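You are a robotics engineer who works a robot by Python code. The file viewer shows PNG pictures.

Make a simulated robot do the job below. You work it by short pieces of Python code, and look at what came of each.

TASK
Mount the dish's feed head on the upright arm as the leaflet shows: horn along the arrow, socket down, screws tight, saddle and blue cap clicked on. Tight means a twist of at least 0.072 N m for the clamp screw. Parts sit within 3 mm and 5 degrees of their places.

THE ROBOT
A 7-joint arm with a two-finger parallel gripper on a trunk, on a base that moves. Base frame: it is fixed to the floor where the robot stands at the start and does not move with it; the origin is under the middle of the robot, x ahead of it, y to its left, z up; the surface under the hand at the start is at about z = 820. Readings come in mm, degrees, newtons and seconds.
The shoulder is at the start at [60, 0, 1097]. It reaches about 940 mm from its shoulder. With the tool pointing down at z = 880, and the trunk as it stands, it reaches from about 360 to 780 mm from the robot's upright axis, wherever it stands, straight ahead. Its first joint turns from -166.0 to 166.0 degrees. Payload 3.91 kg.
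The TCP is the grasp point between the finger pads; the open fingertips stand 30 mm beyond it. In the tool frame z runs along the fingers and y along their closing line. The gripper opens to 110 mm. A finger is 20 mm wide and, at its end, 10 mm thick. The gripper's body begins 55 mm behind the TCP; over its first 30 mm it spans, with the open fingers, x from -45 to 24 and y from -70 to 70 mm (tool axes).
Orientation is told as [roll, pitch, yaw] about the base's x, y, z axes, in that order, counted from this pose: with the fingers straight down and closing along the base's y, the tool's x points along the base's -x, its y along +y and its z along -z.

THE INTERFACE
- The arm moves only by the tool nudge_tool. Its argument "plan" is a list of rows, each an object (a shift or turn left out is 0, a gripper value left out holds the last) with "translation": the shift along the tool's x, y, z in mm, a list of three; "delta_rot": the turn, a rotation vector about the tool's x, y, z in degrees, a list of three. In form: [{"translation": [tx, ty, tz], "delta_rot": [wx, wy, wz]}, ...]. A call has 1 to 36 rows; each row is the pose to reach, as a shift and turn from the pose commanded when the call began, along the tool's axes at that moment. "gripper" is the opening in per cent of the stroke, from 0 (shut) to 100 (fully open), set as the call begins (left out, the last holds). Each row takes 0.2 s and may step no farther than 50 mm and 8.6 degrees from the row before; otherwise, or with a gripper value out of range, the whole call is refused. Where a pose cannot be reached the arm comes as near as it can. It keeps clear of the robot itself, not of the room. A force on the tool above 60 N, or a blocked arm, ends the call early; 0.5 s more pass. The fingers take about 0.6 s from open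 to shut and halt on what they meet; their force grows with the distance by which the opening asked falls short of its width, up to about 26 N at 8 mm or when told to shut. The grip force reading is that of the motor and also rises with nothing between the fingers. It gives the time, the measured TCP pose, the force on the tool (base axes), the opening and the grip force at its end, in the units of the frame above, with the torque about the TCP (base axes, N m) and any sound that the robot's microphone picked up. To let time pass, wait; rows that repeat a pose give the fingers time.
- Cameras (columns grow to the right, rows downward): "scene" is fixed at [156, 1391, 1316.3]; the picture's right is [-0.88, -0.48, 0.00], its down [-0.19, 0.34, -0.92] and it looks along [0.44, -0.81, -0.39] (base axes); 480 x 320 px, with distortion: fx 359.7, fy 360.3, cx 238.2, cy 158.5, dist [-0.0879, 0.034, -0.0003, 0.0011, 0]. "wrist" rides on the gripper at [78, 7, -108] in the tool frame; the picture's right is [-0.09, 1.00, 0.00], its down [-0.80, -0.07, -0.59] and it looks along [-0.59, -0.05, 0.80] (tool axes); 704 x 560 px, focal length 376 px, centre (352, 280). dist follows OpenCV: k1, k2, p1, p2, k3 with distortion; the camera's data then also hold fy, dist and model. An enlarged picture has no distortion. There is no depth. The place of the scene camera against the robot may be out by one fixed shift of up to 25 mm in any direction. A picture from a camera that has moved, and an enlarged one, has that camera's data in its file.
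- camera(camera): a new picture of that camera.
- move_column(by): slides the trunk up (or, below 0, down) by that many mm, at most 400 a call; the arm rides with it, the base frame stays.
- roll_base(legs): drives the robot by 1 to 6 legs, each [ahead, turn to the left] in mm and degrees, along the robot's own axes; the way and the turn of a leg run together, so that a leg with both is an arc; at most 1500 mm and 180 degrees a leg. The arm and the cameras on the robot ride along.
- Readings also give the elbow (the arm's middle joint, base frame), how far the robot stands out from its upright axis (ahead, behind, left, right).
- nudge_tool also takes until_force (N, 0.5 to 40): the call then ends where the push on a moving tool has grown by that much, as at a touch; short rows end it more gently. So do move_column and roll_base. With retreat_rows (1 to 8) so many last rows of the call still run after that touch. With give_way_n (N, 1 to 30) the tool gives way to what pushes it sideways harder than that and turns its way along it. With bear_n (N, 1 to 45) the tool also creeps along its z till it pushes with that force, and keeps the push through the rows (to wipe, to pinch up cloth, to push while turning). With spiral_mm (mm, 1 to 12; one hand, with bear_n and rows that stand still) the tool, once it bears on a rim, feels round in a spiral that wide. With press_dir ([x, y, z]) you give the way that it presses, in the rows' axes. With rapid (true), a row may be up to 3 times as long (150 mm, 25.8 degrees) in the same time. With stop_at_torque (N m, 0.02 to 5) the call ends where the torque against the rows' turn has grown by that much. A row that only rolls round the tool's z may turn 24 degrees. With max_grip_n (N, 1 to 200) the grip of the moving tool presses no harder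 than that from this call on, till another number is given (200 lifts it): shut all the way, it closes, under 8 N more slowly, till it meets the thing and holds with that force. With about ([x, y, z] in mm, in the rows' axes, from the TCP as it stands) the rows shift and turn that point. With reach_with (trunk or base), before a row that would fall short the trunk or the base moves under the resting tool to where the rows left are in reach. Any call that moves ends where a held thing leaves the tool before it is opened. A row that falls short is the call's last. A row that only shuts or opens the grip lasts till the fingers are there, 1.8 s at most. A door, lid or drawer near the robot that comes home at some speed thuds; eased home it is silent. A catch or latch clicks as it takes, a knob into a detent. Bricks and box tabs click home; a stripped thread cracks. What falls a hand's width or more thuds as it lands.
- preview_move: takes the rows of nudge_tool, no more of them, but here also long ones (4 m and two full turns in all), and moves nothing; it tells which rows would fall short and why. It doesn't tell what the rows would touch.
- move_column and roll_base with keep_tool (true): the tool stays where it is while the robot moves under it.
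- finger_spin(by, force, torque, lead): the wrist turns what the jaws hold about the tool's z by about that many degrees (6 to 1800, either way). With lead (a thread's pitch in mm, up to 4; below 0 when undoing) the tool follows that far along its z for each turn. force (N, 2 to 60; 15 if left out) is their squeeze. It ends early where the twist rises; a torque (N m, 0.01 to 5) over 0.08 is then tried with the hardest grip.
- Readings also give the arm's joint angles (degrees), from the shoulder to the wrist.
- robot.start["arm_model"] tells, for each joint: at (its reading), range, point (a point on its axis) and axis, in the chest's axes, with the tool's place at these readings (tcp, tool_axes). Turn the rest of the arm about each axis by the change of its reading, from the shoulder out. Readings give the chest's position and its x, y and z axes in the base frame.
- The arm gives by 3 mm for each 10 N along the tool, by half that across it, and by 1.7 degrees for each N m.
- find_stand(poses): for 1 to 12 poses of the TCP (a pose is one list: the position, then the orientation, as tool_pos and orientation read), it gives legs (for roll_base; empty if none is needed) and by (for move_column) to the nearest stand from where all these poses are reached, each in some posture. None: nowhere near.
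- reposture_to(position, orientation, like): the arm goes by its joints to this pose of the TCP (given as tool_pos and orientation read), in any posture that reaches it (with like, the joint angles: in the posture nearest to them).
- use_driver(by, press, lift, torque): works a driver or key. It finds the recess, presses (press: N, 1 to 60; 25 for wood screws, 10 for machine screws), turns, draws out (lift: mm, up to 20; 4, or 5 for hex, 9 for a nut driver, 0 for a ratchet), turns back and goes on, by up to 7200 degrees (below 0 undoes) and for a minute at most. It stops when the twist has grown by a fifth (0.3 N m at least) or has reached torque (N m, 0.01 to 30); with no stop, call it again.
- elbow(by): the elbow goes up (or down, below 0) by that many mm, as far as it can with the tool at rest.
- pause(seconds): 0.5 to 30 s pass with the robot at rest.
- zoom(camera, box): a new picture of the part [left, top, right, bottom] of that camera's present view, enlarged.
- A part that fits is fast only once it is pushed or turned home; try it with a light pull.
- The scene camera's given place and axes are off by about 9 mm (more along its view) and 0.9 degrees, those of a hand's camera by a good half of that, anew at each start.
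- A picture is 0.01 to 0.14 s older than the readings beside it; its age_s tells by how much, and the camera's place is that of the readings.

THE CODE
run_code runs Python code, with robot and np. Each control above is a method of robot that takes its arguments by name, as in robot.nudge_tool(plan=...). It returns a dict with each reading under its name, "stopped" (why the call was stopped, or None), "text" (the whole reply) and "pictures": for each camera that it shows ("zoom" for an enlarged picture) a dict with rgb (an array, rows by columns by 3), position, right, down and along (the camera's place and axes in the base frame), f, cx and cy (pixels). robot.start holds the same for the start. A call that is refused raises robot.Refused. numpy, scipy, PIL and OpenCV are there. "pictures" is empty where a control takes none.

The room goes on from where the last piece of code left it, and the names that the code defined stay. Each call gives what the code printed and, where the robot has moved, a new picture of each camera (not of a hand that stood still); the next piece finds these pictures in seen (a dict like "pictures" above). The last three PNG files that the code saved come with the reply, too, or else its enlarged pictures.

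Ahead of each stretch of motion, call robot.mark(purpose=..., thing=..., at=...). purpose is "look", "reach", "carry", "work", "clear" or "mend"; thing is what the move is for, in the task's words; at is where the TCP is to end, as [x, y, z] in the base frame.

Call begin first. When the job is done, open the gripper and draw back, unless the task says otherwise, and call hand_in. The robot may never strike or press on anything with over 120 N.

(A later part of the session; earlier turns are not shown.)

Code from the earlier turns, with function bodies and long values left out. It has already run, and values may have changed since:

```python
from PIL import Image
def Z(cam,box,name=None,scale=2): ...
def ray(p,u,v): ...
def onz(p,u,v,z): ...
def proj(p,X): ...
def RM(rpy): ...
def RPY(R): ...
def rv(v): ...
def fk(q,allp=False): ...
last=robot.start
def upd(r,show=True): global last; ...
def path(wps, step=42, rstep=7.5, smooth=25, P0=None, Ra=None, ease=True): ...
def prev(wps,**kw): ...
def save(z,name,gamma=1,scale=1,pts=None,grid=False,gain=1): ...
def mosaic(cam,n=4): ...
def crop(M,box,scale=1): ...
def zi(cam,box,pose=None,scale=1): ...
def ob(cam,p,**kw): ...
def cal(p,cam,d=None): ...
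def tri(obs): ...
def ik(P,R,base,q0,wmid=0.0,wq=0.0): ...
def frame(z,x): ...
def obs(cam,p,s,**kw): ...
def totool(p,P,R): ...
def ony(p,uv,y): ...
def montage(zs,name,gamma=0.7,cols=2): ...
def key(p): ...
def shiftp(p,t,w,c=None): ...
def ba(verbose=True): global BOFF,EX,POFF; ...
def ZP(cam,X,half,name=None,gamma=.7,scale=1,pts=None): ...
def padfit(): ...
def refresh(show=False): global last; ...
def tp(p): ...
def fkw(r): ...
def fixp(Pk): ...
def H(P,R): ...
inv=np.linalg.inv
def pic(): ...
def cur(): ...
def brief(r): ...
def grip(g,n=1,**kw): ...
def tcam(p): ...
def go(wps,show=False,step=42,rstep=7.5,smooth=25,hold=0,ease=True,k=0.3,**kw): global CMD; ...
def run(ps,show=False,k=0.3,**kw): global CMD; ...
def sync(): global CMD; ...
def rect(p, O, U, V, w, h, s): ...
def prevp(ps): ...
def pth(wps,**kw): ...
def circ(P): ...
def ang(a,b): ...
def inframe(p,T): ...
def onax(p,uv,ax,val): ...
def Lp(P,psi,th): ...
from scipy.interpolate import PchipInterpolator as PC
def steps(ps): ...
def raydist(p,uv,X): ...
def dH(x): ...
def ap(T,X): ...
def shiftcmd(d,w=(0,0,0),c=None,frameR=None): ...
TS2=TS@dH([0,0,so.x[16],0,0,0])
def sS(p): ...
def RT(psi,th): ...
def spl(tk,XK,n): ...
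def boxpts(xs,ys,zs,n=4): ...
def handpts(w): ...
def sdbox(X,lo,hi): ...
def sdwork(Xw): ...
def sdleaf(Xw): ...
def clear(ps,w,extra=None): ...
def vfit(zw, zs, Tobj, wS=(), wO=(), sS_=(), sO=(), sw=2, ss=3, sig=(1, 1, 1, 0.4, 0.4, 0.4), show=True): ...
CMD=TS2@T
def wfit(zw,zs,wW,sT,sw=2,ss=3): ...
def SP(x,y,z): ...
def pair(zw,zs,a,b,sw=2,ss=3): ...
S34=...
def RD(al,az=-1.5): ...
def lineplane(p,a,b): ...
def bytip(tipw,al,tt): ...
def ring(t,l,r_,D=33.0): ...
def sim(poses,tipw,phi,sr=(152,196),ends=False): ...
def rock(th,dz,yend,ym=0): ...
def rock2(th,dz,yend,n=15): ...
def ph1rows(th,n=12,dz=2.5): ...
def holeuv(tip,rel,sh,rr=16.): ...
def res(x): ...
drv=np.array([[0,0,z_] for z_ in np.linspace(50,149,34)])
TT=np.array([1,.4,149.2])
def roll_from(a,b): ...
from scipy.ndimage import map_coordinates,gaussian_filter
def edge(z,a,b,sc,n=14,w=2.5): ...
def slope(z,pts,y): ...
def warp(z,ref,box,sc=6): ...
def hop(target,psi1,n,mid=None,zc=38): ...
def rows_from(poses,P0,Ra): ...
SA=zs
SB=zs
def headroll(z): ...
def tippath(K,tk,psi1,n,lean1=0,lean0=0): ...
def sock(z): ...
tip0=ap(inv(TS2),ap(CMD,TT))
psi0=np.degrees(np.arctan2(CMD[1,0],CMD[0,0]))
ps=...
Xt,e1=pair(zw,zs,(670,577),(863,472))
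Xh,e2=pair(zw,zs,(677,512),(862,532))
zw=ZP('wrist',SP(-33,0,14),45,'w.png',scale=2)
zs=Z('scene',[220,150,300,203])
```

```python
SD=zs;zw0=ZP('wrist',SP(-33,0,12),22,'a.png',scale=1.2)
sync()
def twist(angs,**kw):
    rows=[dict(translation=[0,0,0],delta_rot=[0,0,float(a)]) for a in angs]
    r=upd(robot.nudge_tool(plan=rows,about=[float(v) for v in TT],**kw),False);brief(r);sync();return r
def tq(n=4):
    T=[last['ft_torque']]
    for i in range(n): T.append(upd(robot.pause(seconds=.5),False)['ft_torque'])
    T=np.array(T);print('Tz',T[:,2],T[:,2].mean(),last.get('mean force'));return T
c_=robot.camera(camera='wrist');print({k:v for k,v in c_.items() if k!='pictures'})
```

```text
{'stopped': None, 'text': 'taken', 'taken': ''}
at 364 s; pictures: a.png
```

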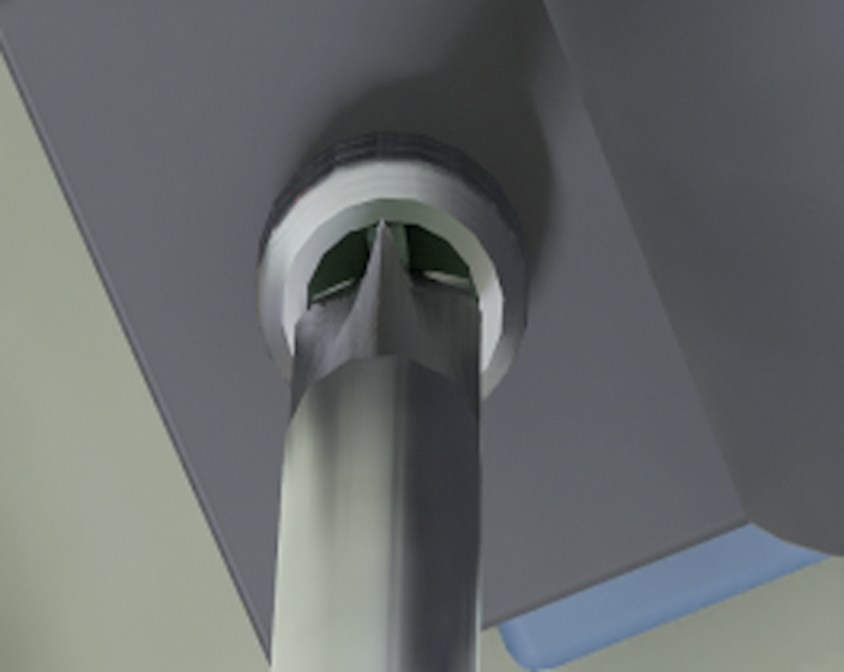

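```python
robot.mark(purpose='work',thing='near clamp screw: check its twist',at=[float(v) for v in cur()[0]])
y0=last['orientation'][2]
r=twist([0,1,2,3.5,5,6.5,8,9.5,11,12.5,14,15.5,17,18.5,20],bear_n=10,stop_at_torque=0.11)
print('turned',y0-last['orientation'][2]);tq(3)
zw=ZP('wrist',SP(-33,0,12),22,'w.png',scale=1.2)
```

```text
t 370.9 pos [ 439.41  776.   1136.27] ori [ 12.11   0.63 146.61] F [-0.2, -0.3, 1.1] T [-0.08, 0.01, -0.01] w 31.2 g 24.9 stop stopped in row 11: the torque grew by the amount asked; the commanded pose is now the measured one {'stopped in row 11': 'the torque grew by the amount asked; the commanded pose is now the measured one'}
turned 12.599999999999994
Tz [-0.01  0.03  0.07  0.  ] 0.0225 [0.16, -0.49, 0.04]
at 373 s; pictures: scene, wrist, w.png
```

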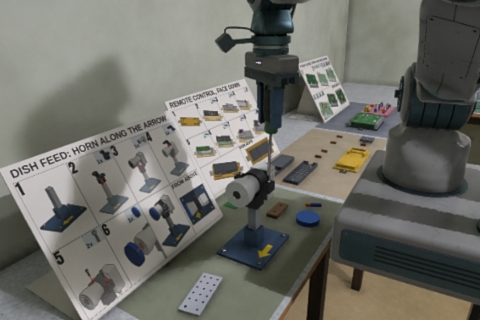

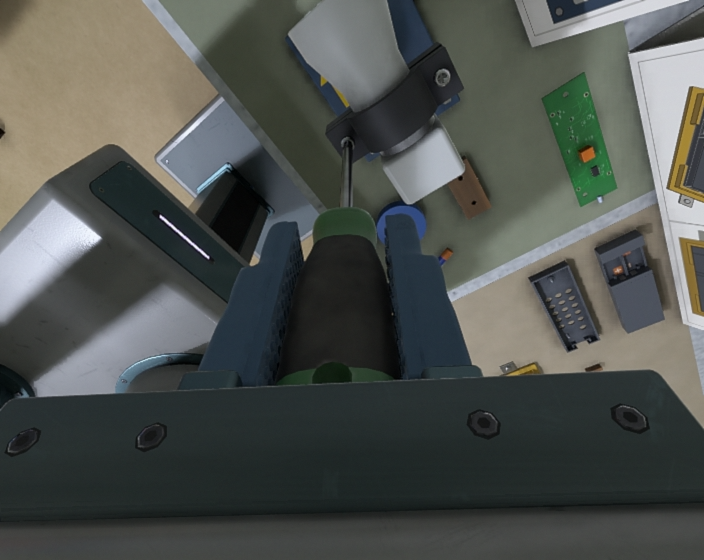

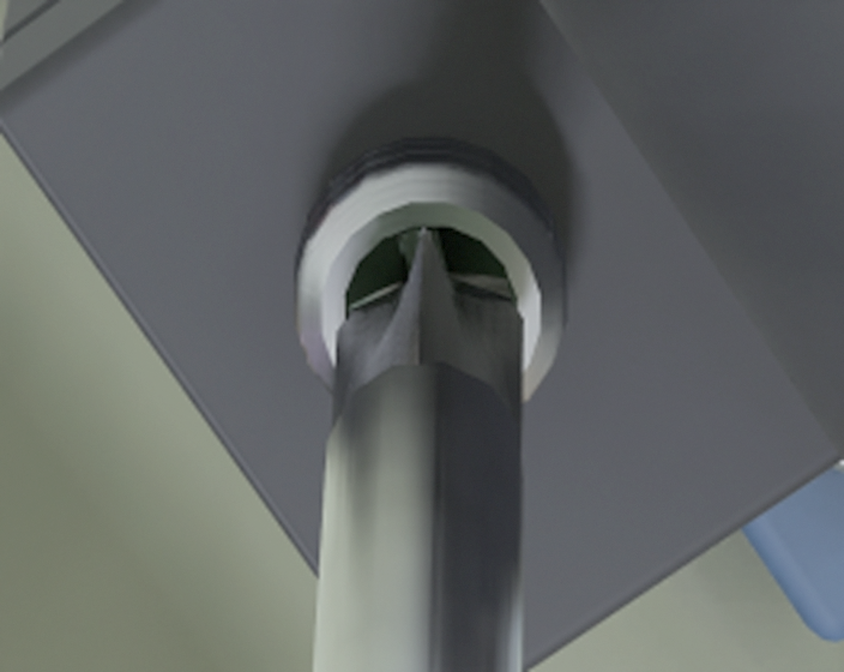

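```python
sync();psi0=np.degrees(np.arctan2(CMD[1,0],CMD[0,0]));print(psi0,ap(inv(TS2),ap(CMD,TT)))
tip0=ap(inv(TS2),ap(CMD,TT));Rs=CMD[:3,:3].copy()
def hop2(t,psi1,n,zc=38):
    t=np.array(t,float);out=[]
    for dz,da in ((2,2),(6,4)):
        R_=rv([0,0,da])@Rs;out.append((ap(TS2,tip0+[0,0,dz])-R_@TT,R_))
    K=np.array([tip0+[0,0,6],tip0+[0,0,18],[.8*tip0[0]+.2*t[0],0,zc],[.2*tip0[0]+.8*t[0],0,zc],t+[0,0,8],t])
    f=PC([0,1.5,3.3,6,8,9.5],K);w=np.ones(n);w[[0,-1]]=.5;w=np.cumsum(w)/w.sum()
    for k,u in zip(f(np.linspace(0,9.5,n+1)[1:]),w):
        R_=RT(psi0+4+(psi1-psi0-4)*u,90);out.append((ap(TS2,k)-R_@TT,R_))
    return out
ps=hop2([33.2,0,18.5],258,25);print(steps(ps));clear(ps,33,drv);pr=prevp(ps)
if 'every row is in reach' in pr['text']:
    robot.mark(purpose='carry',thing='screwdriver to the far clamp screw',at=[float(v) for v in ps[-1][0]])
    r=run(ps)
    zw=ZP('wrist',SP(33,0,17),45,'w.png',scale=2)
    zs=Z('scene',[220,150,300,203]);save(zs,'s.png',gamma=.6,scale=3);print(headroll(zs))
```

```text
56.25818751258815 [-32.23   0.33   8.46]
(np.float64(6.598924445946179), np.float64(8.239242186975527))
clearance work/leaflet/table [ 10.66 163.8  169.33] [ 0 26  0]
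27 every row is in reach
t 381.3 pos [ 506.9   772.66 1148.07] ori [ 12.11  -0.21 -11.83] F [-0.3, -1.1, -0.4] T [0.03, 0.01, -0.02] w 31.2 g 25.2 stop None {}
  q [-82.5, 8.3, -67.3, 125.4, 10.0, 51.5, -70.6] elbow [211.5, 725.4, 1540.9] chest z 1165.8
[  2.93 -20.21   1.6 ]
at 381 s; pictures: scene, wrist, w.png, s.png
```

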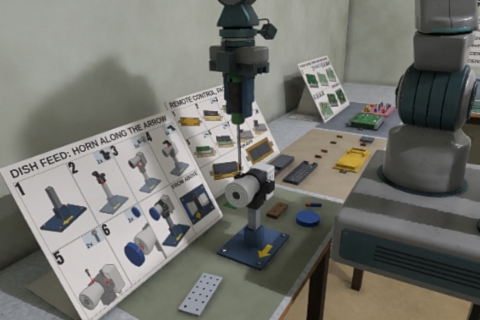

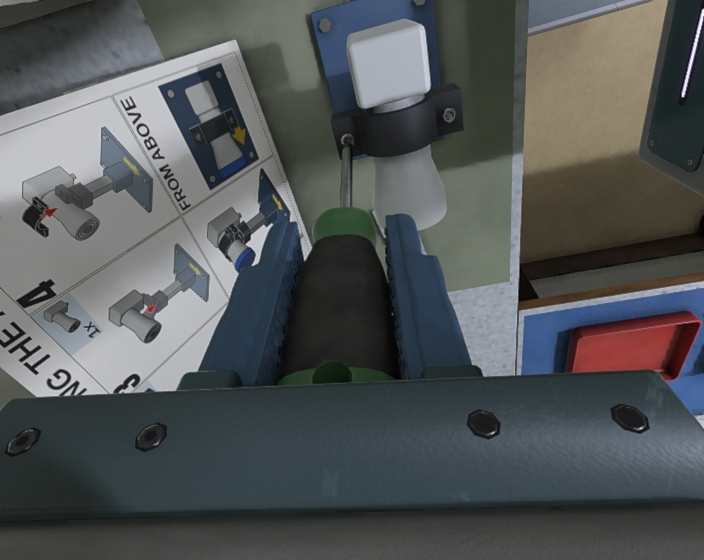

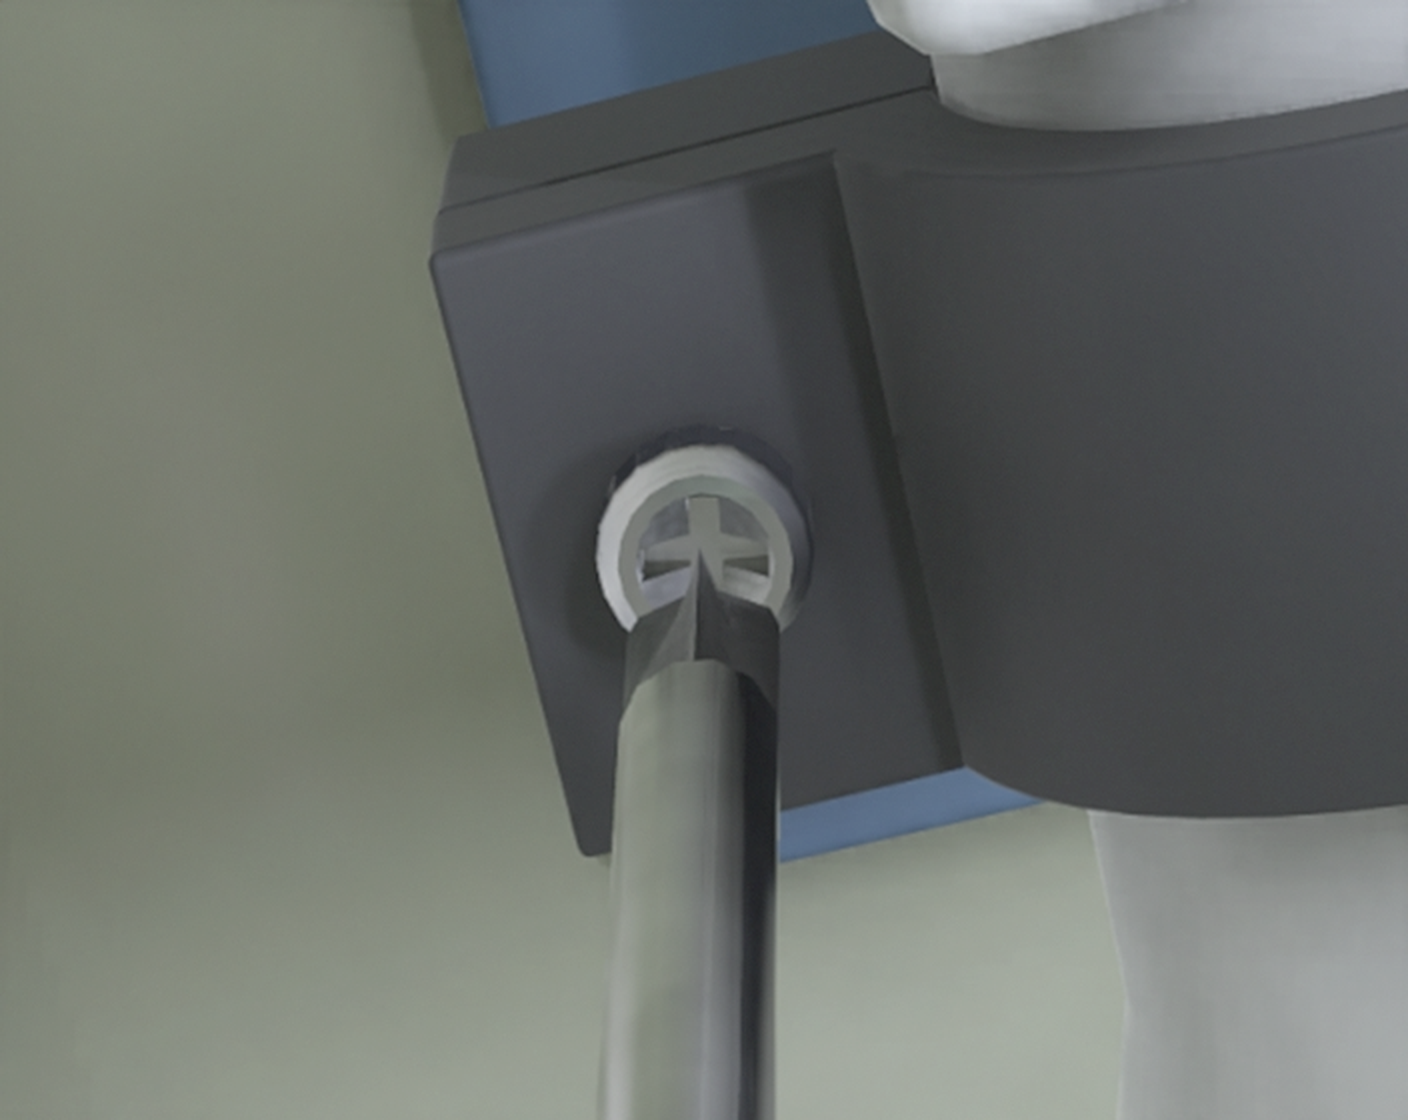

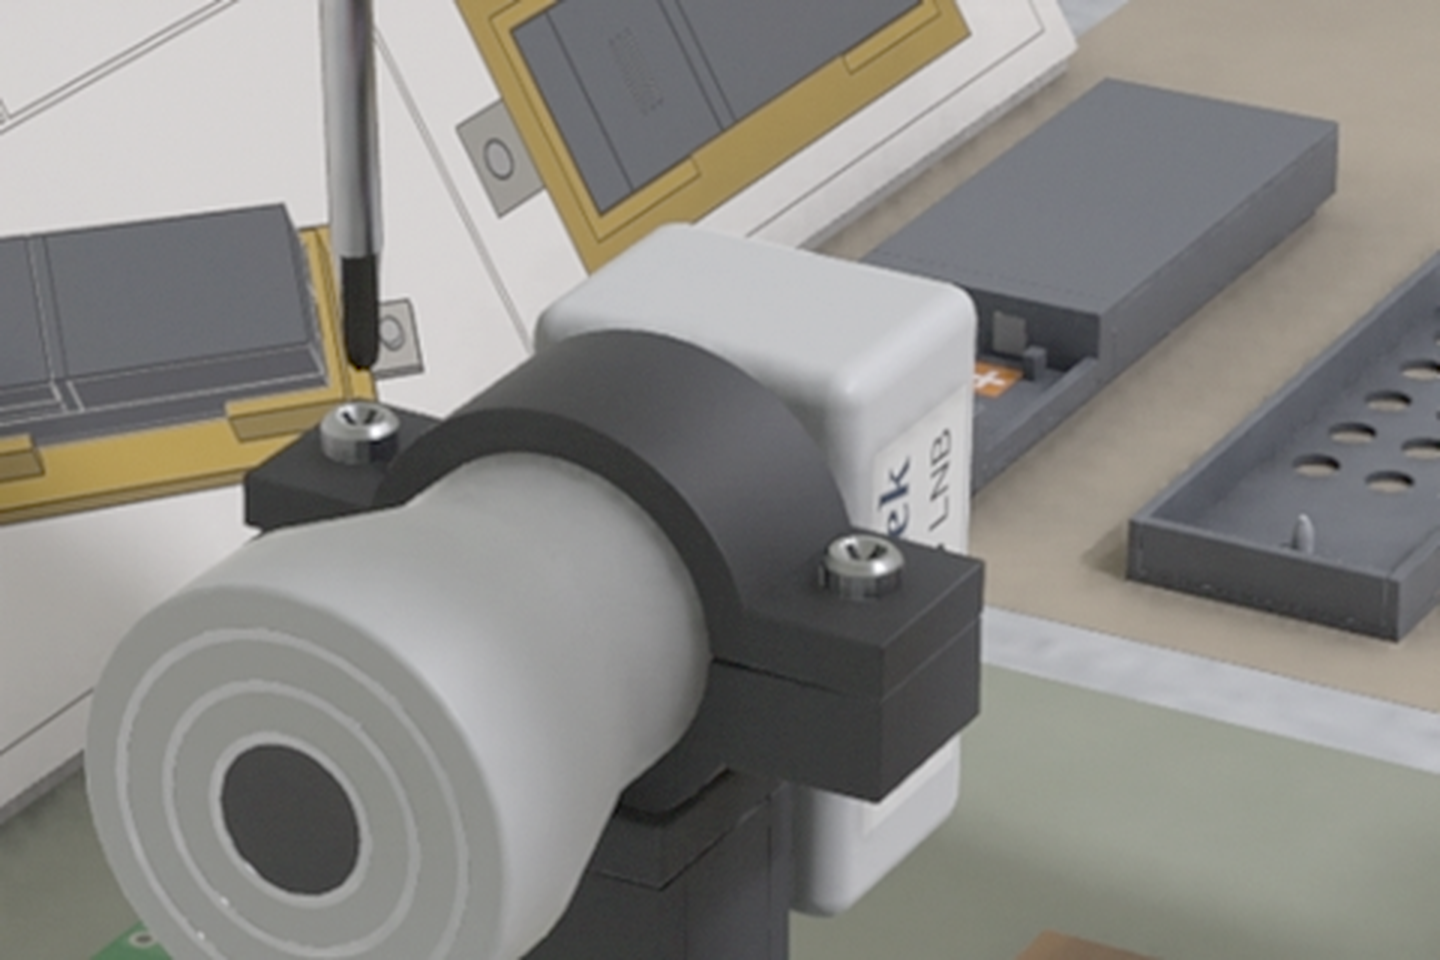

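```python
from scipy.ndimage import label,center_of_mass
def horn(z):
    im=z['rgb'].astype(float).mean(2);sub=im[225:315,55:150];th=(np.percentile(sub,5)+np.percentile(sub,60))/2
    L,n=label(sub<th);k=np.argmax(np.bincount(L.ravel())[1:])+1;v,u=center_of_mass(L==k);uv=np.array([u+55.5,v+225.5])
    return np.round(uv*3,1),np.round(onax(sS(z),uv,0,0),2)
for n_ in ('SA','SB','SC','SD','zs'):print(n_,horn(globals()[n_]))
import time
seq=[]
for i in range(4):
    z_=Z('scene',[220,150,300,203]);seq.append(z_);print(horn(z_))
save(seq[-1],'s.png',gamma=.6,scale=3)
```

```text
SA (array([313.4, 799.5]), array([ 0.  , 64.06,  0.69]))
SB (array([314.6, 799.8]), array([ 0.  , 63.81,  0.53]))
SC (array([320.4, 801.6]), array([ 0.  , 62.65, -0.22]))
SD (array([312. , 802.4]), array([ 0.  , 64.34,  0.46]))
zs (array([290.7, 819.8]), array([ 0.  , 68.67,  0.36]))
(array([290.7, 819.7]), array([ 0.  , 68.68,  0.36]))
(array([290.7, 819.8]), array([ 0.  , 68.67,  0.36]))
(array([290.7, 819.8]), array([ 0.  , 68.68,  0.36]))
(array([290.7, 819.8]), array([ 0.  , 68.69,  0.36]))
at 381 s; pictures: s.png
```

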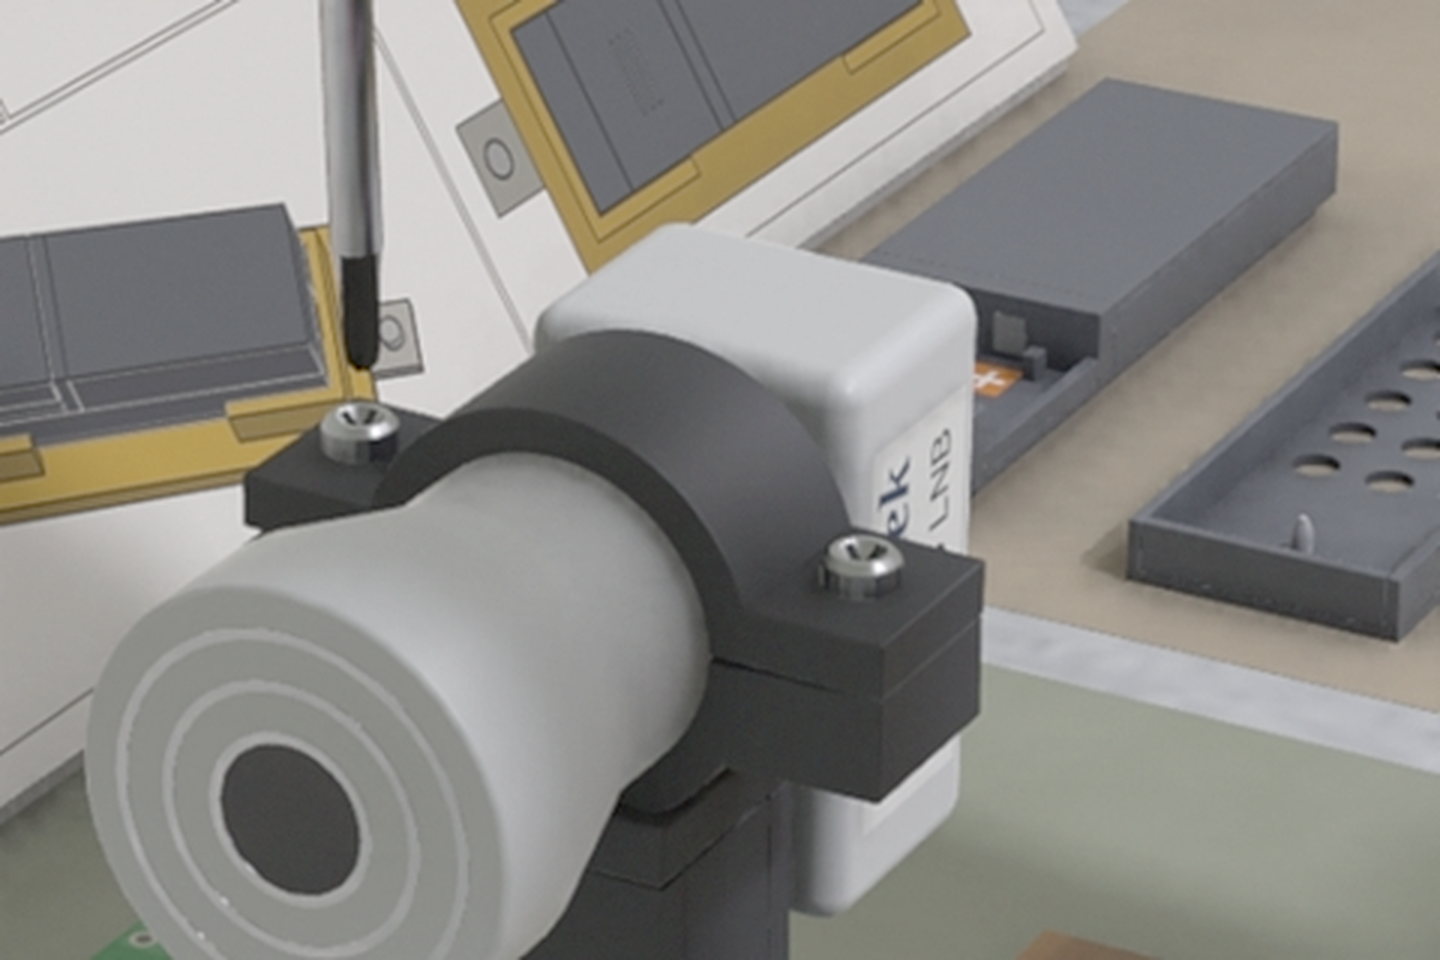

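```python
for i in range(2):
    r=upd(robot.pause(seconds=2),False);z_=Z('scene',[220,150,300,203]);seq.append(z_);print(r['t'],horn(z_),{k:v for k,v in r.items() if 'sound' in k or 'hear' in k})
save(seq[-1],'s.png',gamma=.6,scale=3)
d=np.abs(seq[-1]['rgb'].astype(float)-seq[0]['rgb']).mean(2);Image.fromarray(np.clip(d*8,0,255).astype(np.uint8)).resize((960,640)).save('a.png')
```

```text
383.3 (array([290.7, 819.7]), array([ 0.  , 68.68,  0.36])) {}
385.3 (array([290.7, 819.8]), array([ 0.  , 68.68,  0.35])) {}
at 385 s; pictures: scene, wrist, s.png, a.png
```

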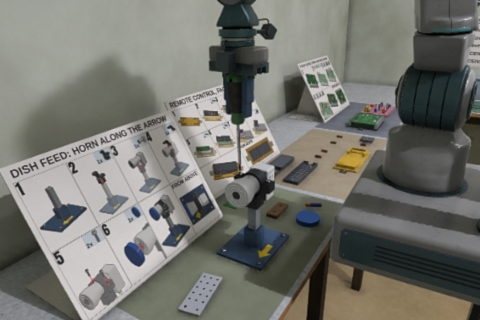

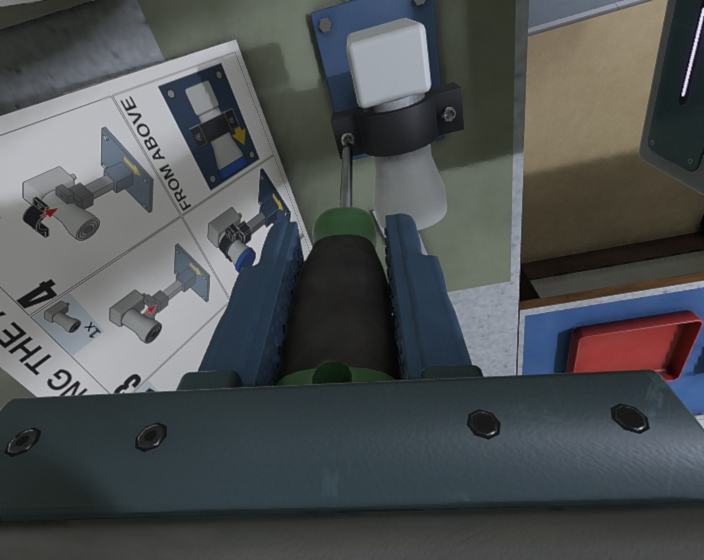

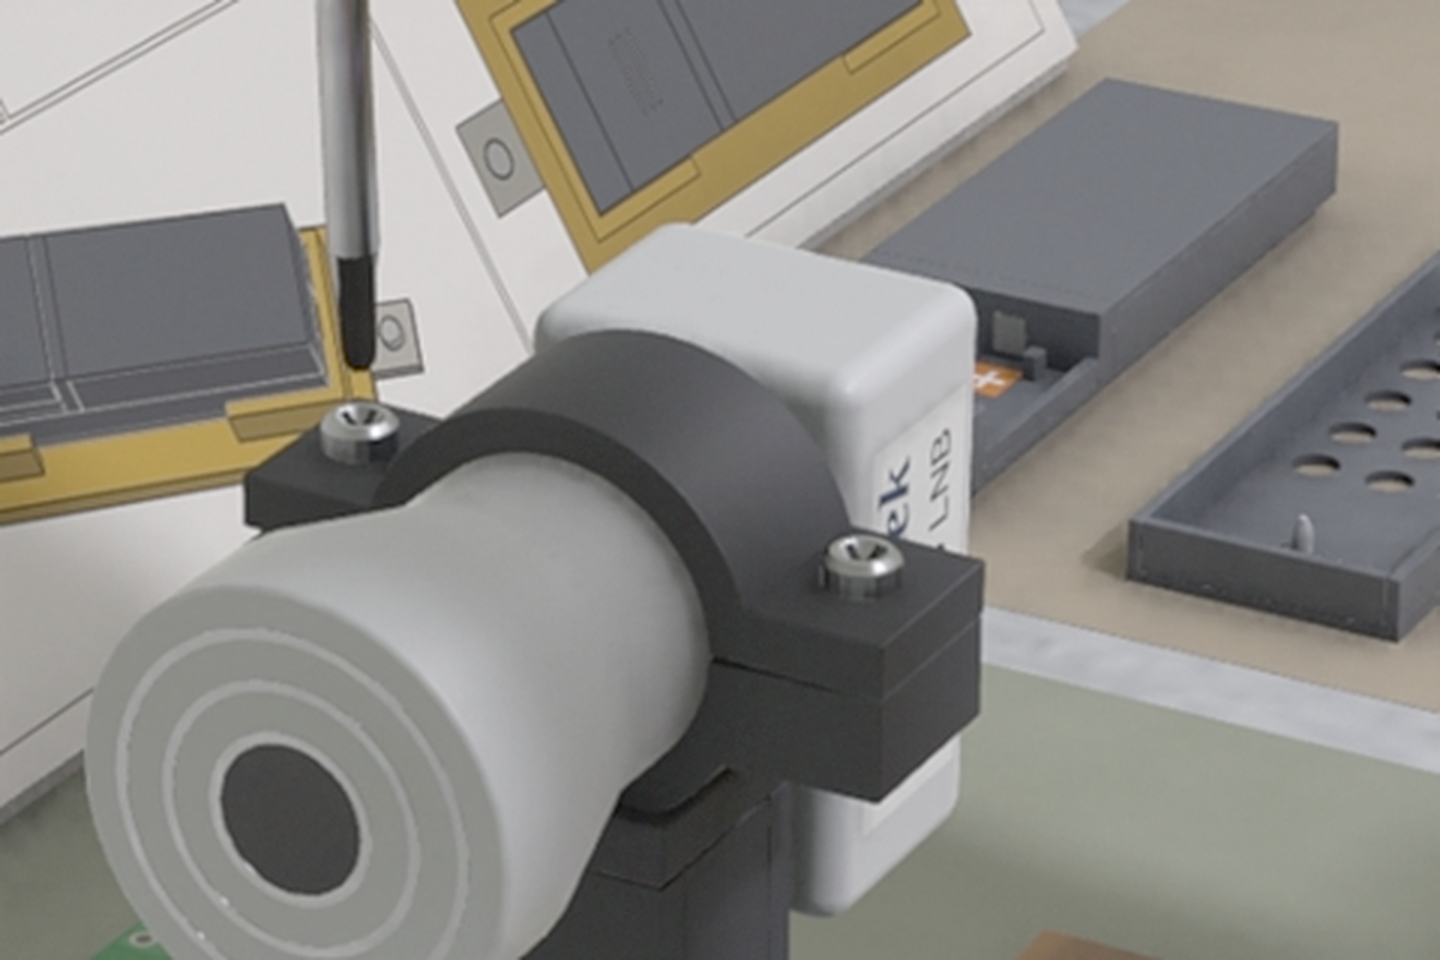

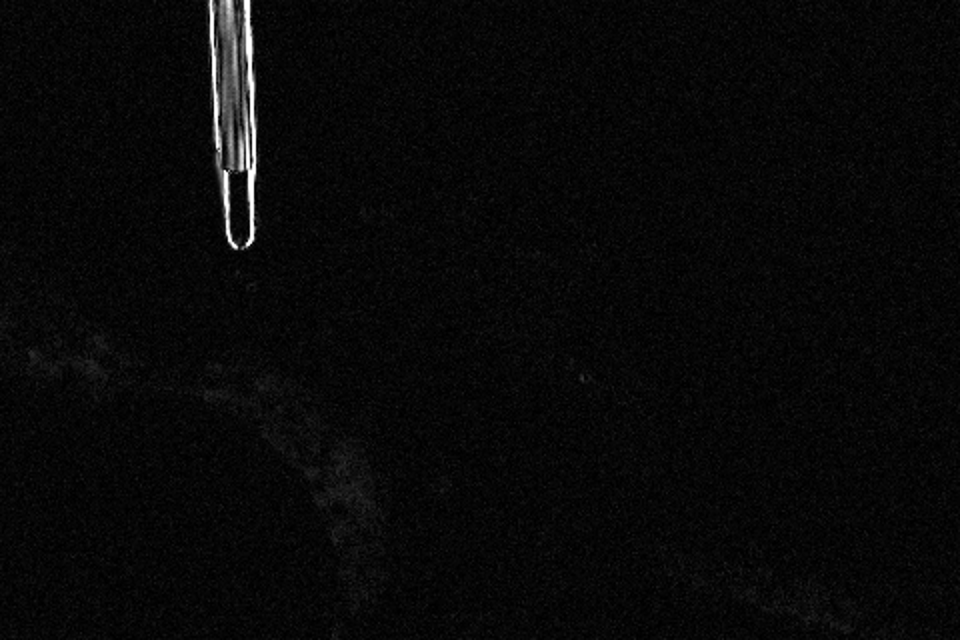

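```python
zl=Z('wrist',[135,55,315,198]);save(zl,'a.png',gamma=.65,scale=2)
zw2=ZP('wrist',SP(0,0,10),125,'w.png',scale=2)
def headroll(z,u0=322,u1=340):
    im=gaussian_filter(z['rgb'].astype(float),(.5,.5,0));pts=[]
    for v in list(range(106,116,2))+list(range(140,152,2))+list(range(252,258,1)):
        us=np.arange(u0,u1,.1);ch=im.mean(2) if v<200 else im[...,2]-.8*im[...,1]
        pr=map_coordinates(ch,[np.full_like(us,v),us],order=3);g=-np.gradient(pr);pts.append((us[g.argmax()]+.5,v+.5))
    return np.round(slope(z,np.array(pts),-55),2)
print(headroll(SD),headroll(seq[-1],314,335))
```

```text
[ -1.16 -21.96   0.04] [ -1.08 -19.69   0.04]
at 385 s; pictures: a.png, w.png
```

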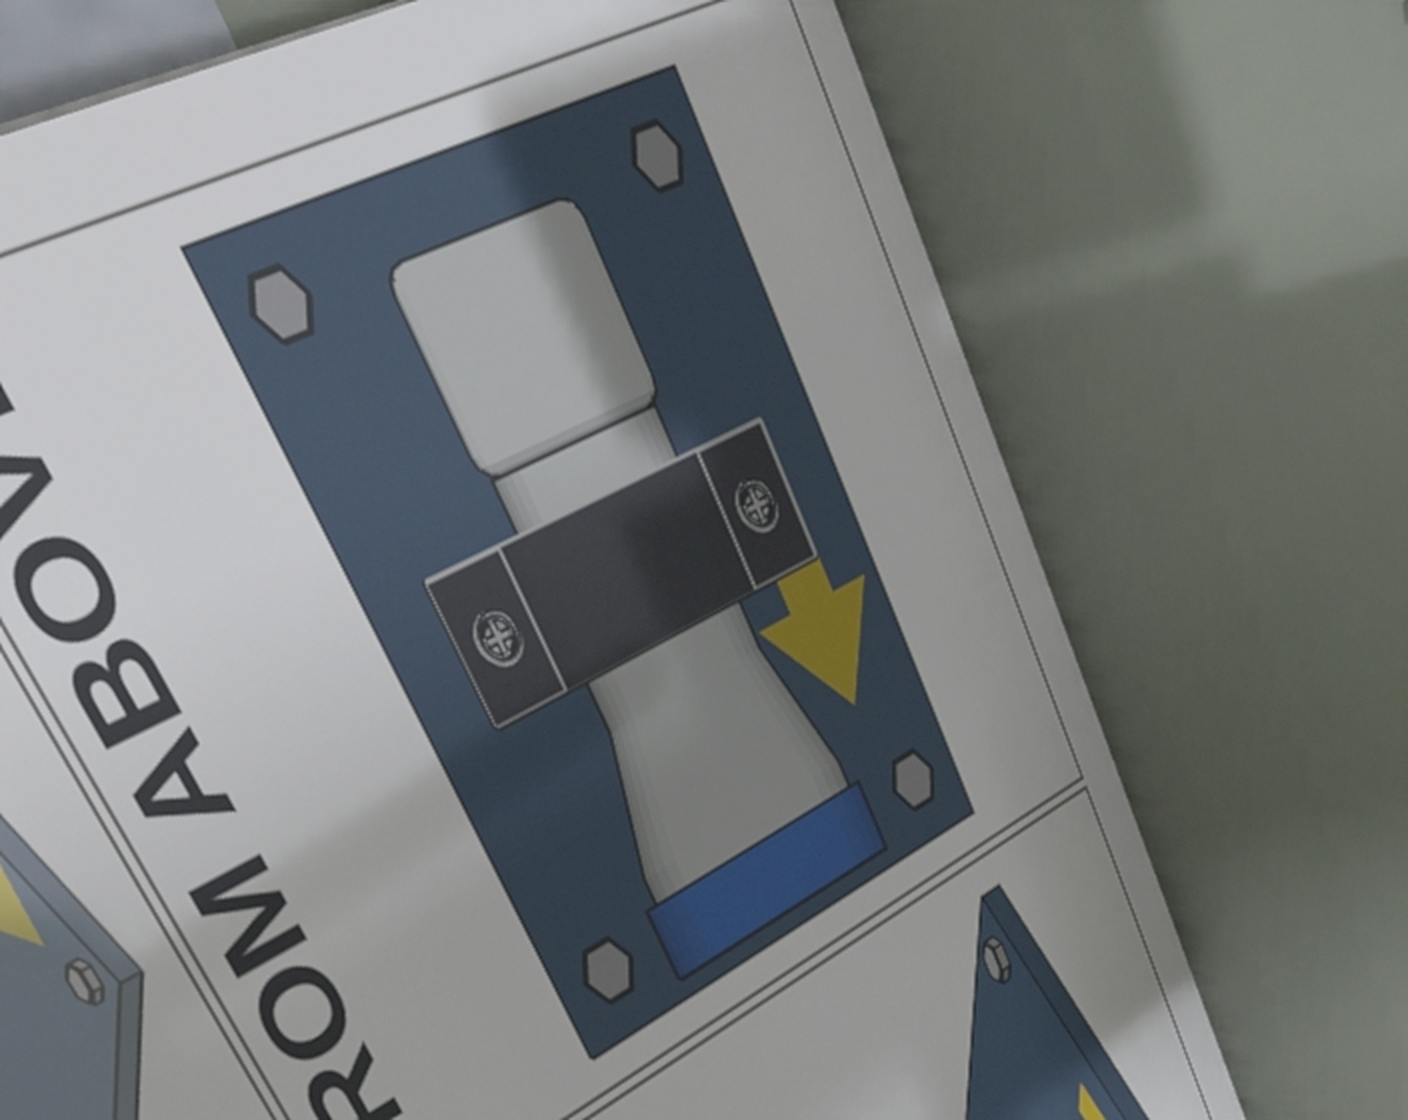

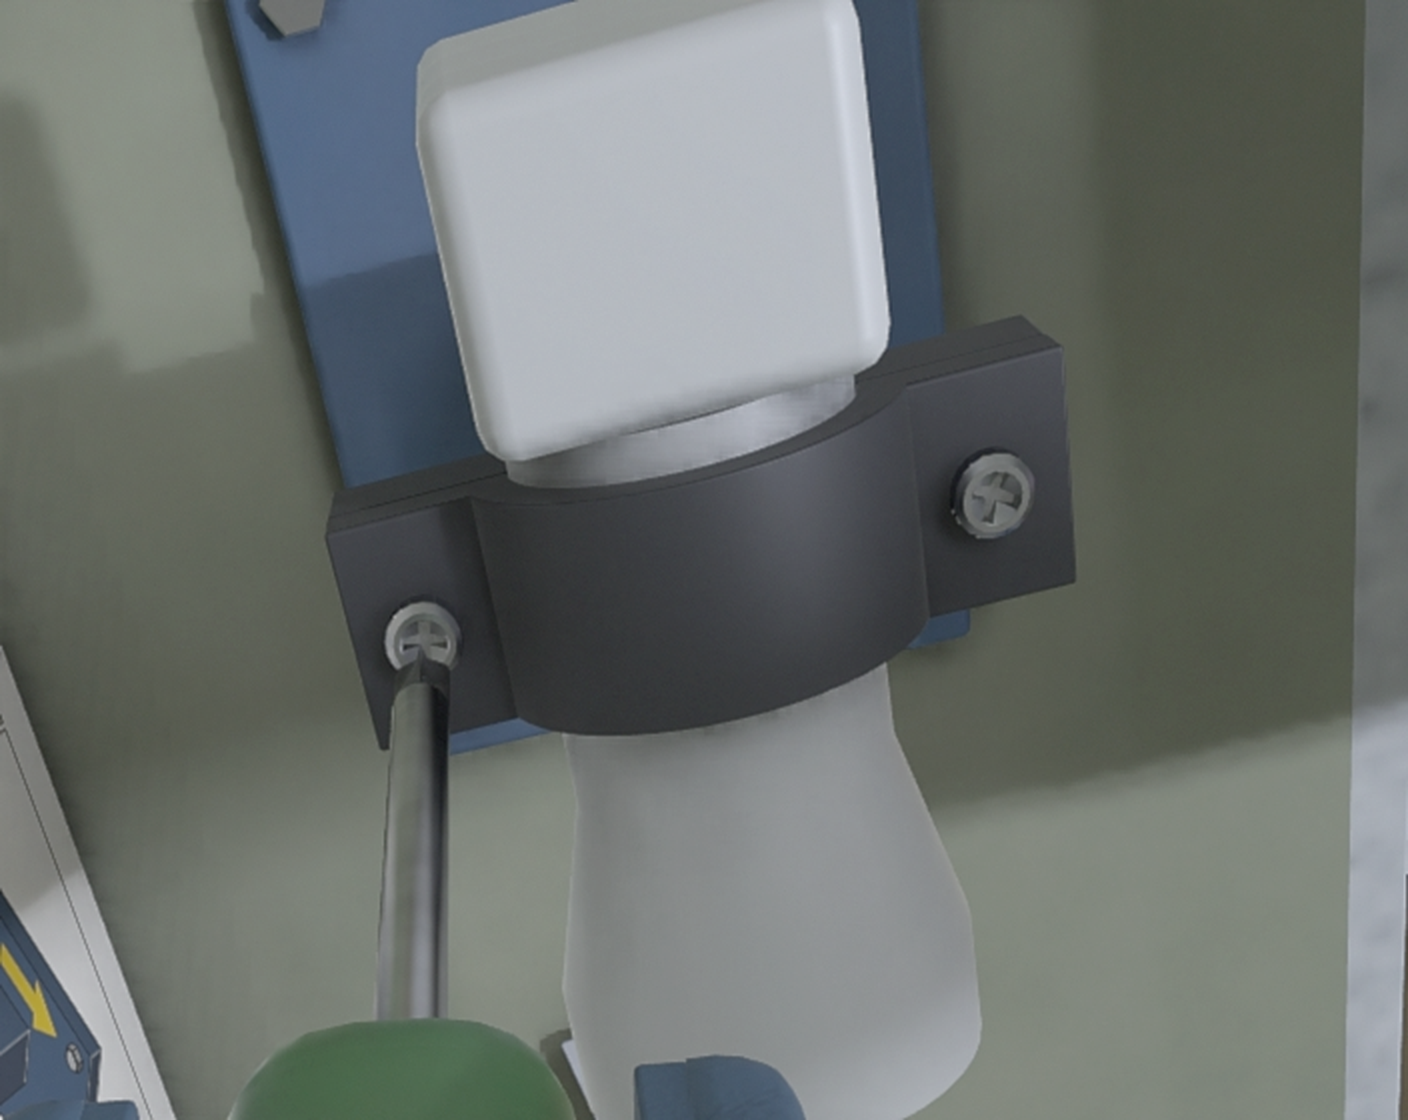

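```python
import cv2
Hm=cv2.getPerspectiveTransform(np.float32([(182,246),(675,66),(973,812),(593,1058)]),np.float32([(55,-70),(-55,-70),(-55,70),(55,70)]))
for n_,uv in dict(s1=(499,638),s2=(757,505),c1=(425,582),c2=(761,418),c3=(817,557),c4=(497,727),boxrear=(480,229),boxfront=(575,442),cone1=(610,731),cone2=(756,647),cap0=(648,911),cap1=(680,979),cap2=(886,846)).items():
    print(n_,np.round(cv2.perspectiveTransform(np.float32([[uv]]),Hm)[0,0],1))
cw=inframe(cal(zw2,'w'),TS2)
for n_,uv,z_ in [('s1',(423,641),13.5),('s2',(997,495),11.3),('c1',(327,537),9),('c2',(1061,346),7),('c3',(1076,580),7),('c4',(382,749),9),('cone1',(579,805),2),('cone2',(893,728),4),('boxfront',(690,416),21)]:
    print(n_,onax(cw,np.array(uv)/2,2,z_))
```

```text
s1 [33.2  0.1]
s2 [-33.   -0.2]
c1 [ 41.9 -12.9]
c2 [-42.2 -13.1]
c3 [-42.   12.8]
c4 [41.8 12.6]
boxrear [  0.2 -57.7]
boxfront [  0.3 -22.5]
cone1 [20.1 22.1]
cone2 [-19.2  21.7]
cap0 [29.7 52.7]
cap1 [29.8 66.4]
cap2 [-29.7  66.3]
s1 [33.34  0.36 13.5 ]
s2 [-33.04   0.37  11.3 ]
c1 [ 41.66 -12.25   9.  ]
c2 [-41.88 -12.29   7.  ]
c3 [-41.98  13.13   7.  ]
c4 [41.69 12.97  9.  ]
cone1 [19.96 28.01  2.  ]
cone2 [-19.66  26.66   4.  ]
boxfront [ -0.43 -17.83  21.  ]
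at 385 s; pictures: none, as the robot has not moved
```

```python
sync();tip0=ap(inv(TS2),ap(CMD,TT));psi0=np.degrees(np.arctan2(CMD[1,0],CMD[0,0]));print(tip0,psi0)
ps=tippath([tip0,[37,20,29],[36,70,26],[18,88,-10],[2,87,-90],[0,81.5,-124]],[0,1.5,3.5,5.5,8.5,11],-93.3,13)
print(steps(ps));a=clear(ps,33,drv);print(np.round(a[:,0]));pr=prevp(ps)
if 'every row is in reach' in pr['text']:
    robot.mark(purpose='mend',thing='feed head: slide it back to the middle of the saddle',at=[float(v) for v in ps[-1][0]])
    r=run(ps);print(ap(inv(TS2),cur()[0]))
    zw=robot.camera(camera='wrist')['pictures']['wrist'];save(zw,'w.png',gamma=.7,scale=2)
    zs=Z('scene',[190,150,300,223]);save(zs,'s.png',gamma=.6,scale=3)
```

```text
[33.05  0.49 20.36] -102.29985200655926
(np.float64(25.44956502919902), np.float64(0.7499876672132851))
clearance work/leaflet/table [  7.49 128.3   34.87] [12 12 12]
[16. 11. 10. 11. 16. 23. 24. 24. 23. 12. 11. 10.  7.]
13 every row is in reach
t 388.3 pos [ 479.96  855.01 1002.33] ori [11.91  0.34 -2.64] F [-0.2, -0.1, -1.6] T [0.0, 0.04, 0.0] w 31.2 g 25.6 stop None {}
  q [-70.5, 29.0, -43.6, 131.3, 38.0, 33.2, -91.8] elbow [266.8, 850.2, 1483.1] chest z 1165.5
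[ 1.37 81.92 23.66]
at 388 s; pictures: scene, wrist, w.png, s.png
```

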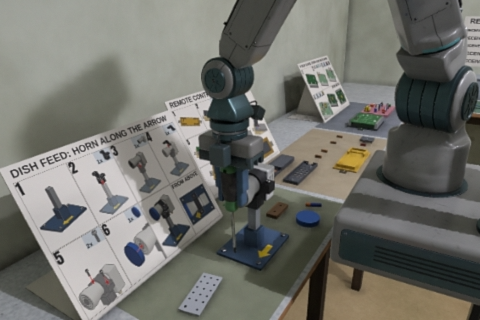

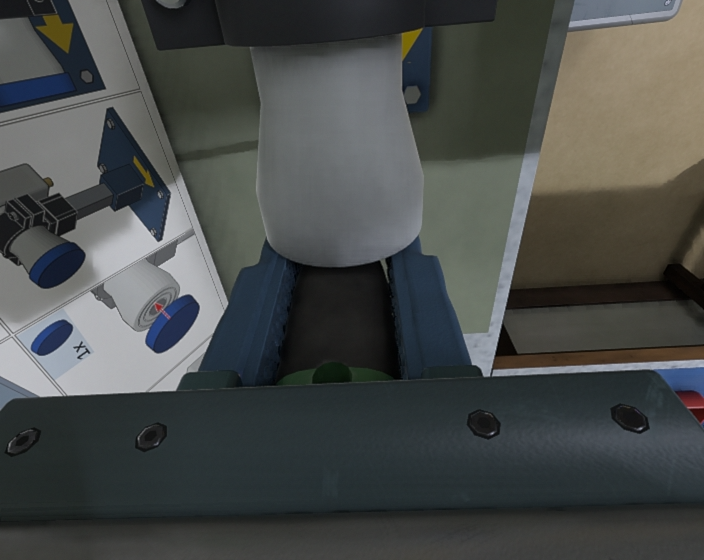

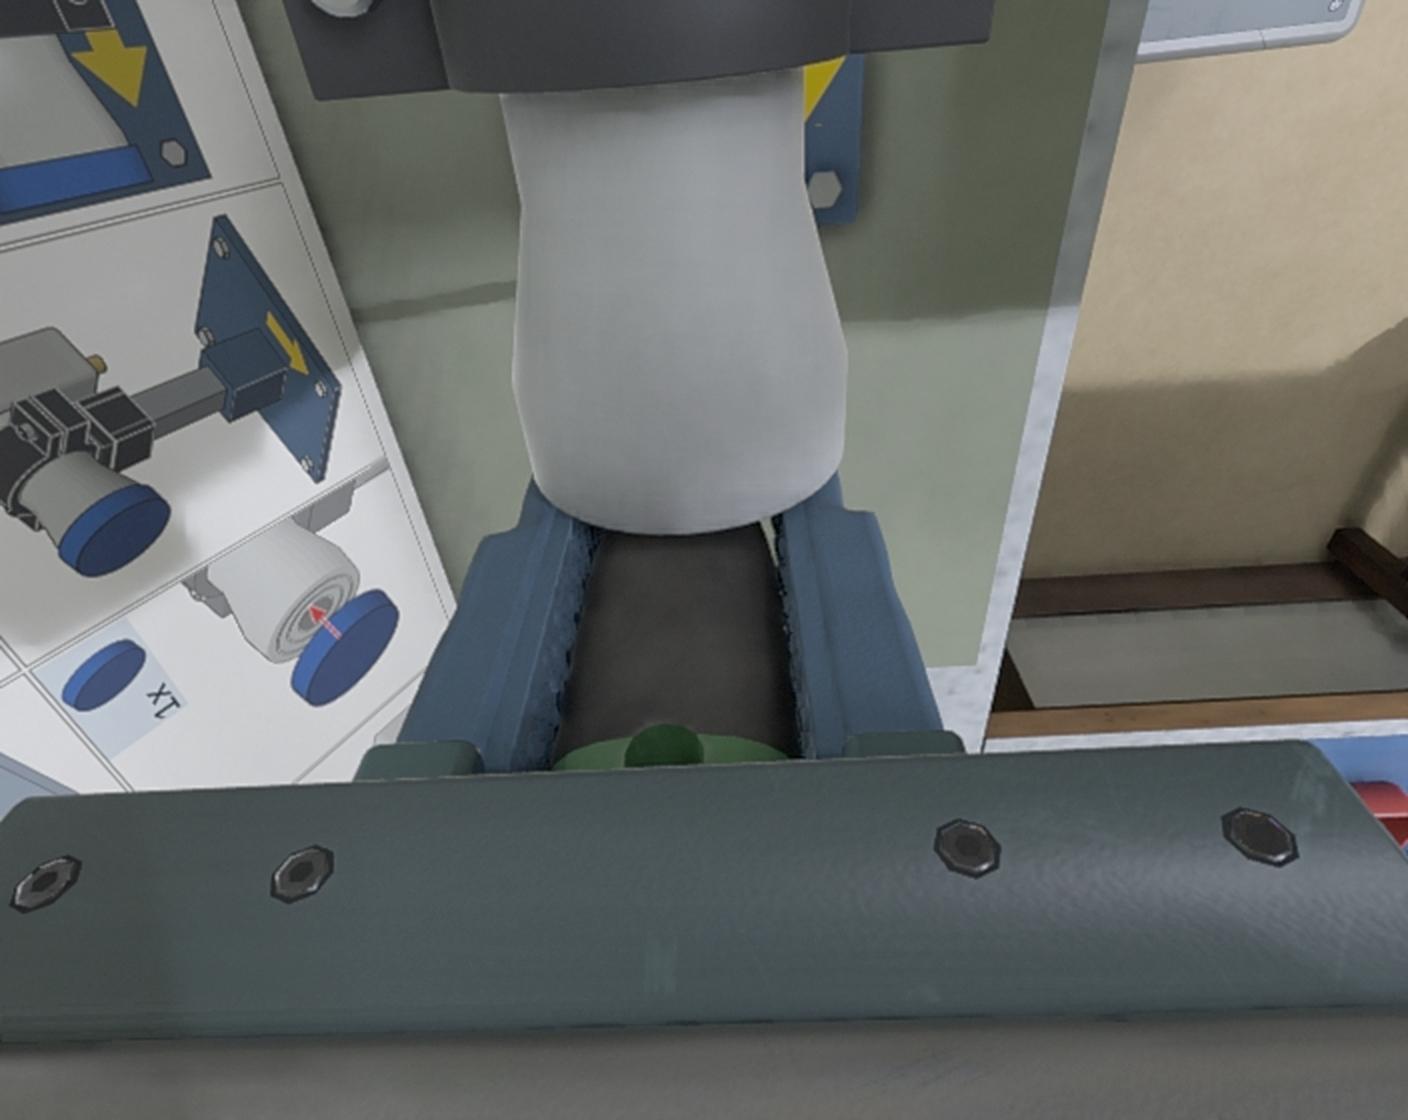

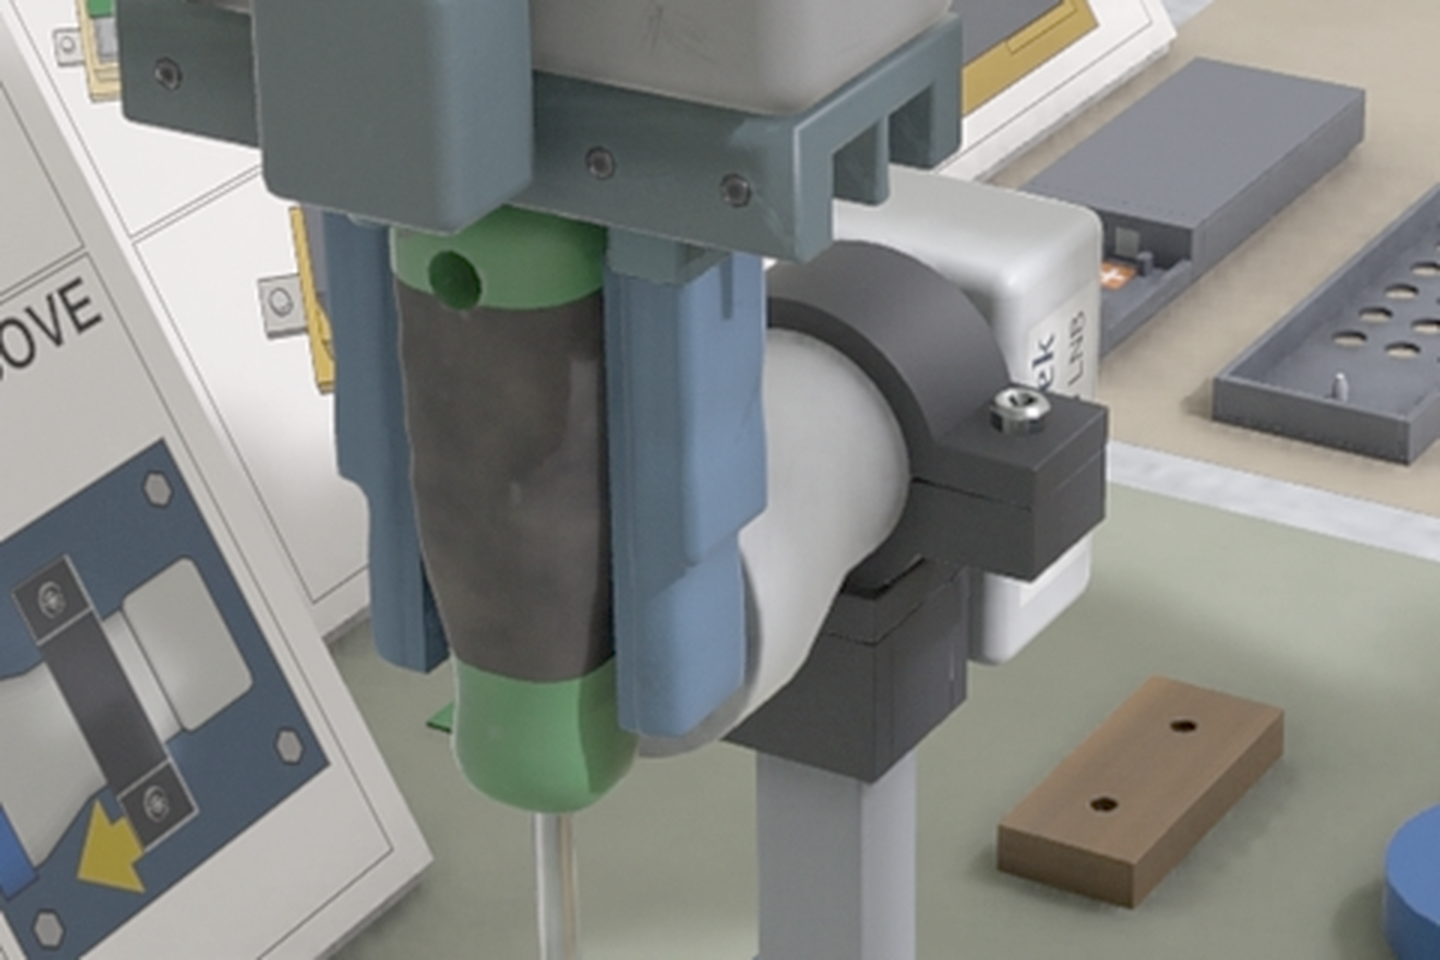

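```python
ps=[(CMD[:3,3]-TS2[:3,1]*s_,CMD[:3,:3].copy()) for s_ in (1.2,2.4,3.4,4.4,5.3,6.2)]
robot.mark(purpose='mend',thing='feed head: slide it back to the middle of the saddle',at=[float(v) for v in ps[-1][0]])
r=run(ps,until_force=12);print(ap(inv(TS2),cur()[0]))
zs=Z('scene',[220,150,300,203]);save(zs,'s.png',gamma=.6,scale=3);print(headroll(zs,316,338))
```

```text
t 389.7 pos [ 478.89  851.54 1001.11] ori [12.04  0.32 -2.77] F [0.4, 7.1, -3.2] T [0.05, -0.02, -0.07] w 31.2 g 25.1 stop None {}
  q [-70.1, 28.6, -43.6, 131.7, 38.1, 33.0, -92.1] elbow [266.5, 845.7, 1485.3] chest z 1166.3
[ 0.5  78.39 22.45]
[ -1.15 -19.74   0.05]
at 390 s; pictures: scene, wrist, s.png
```

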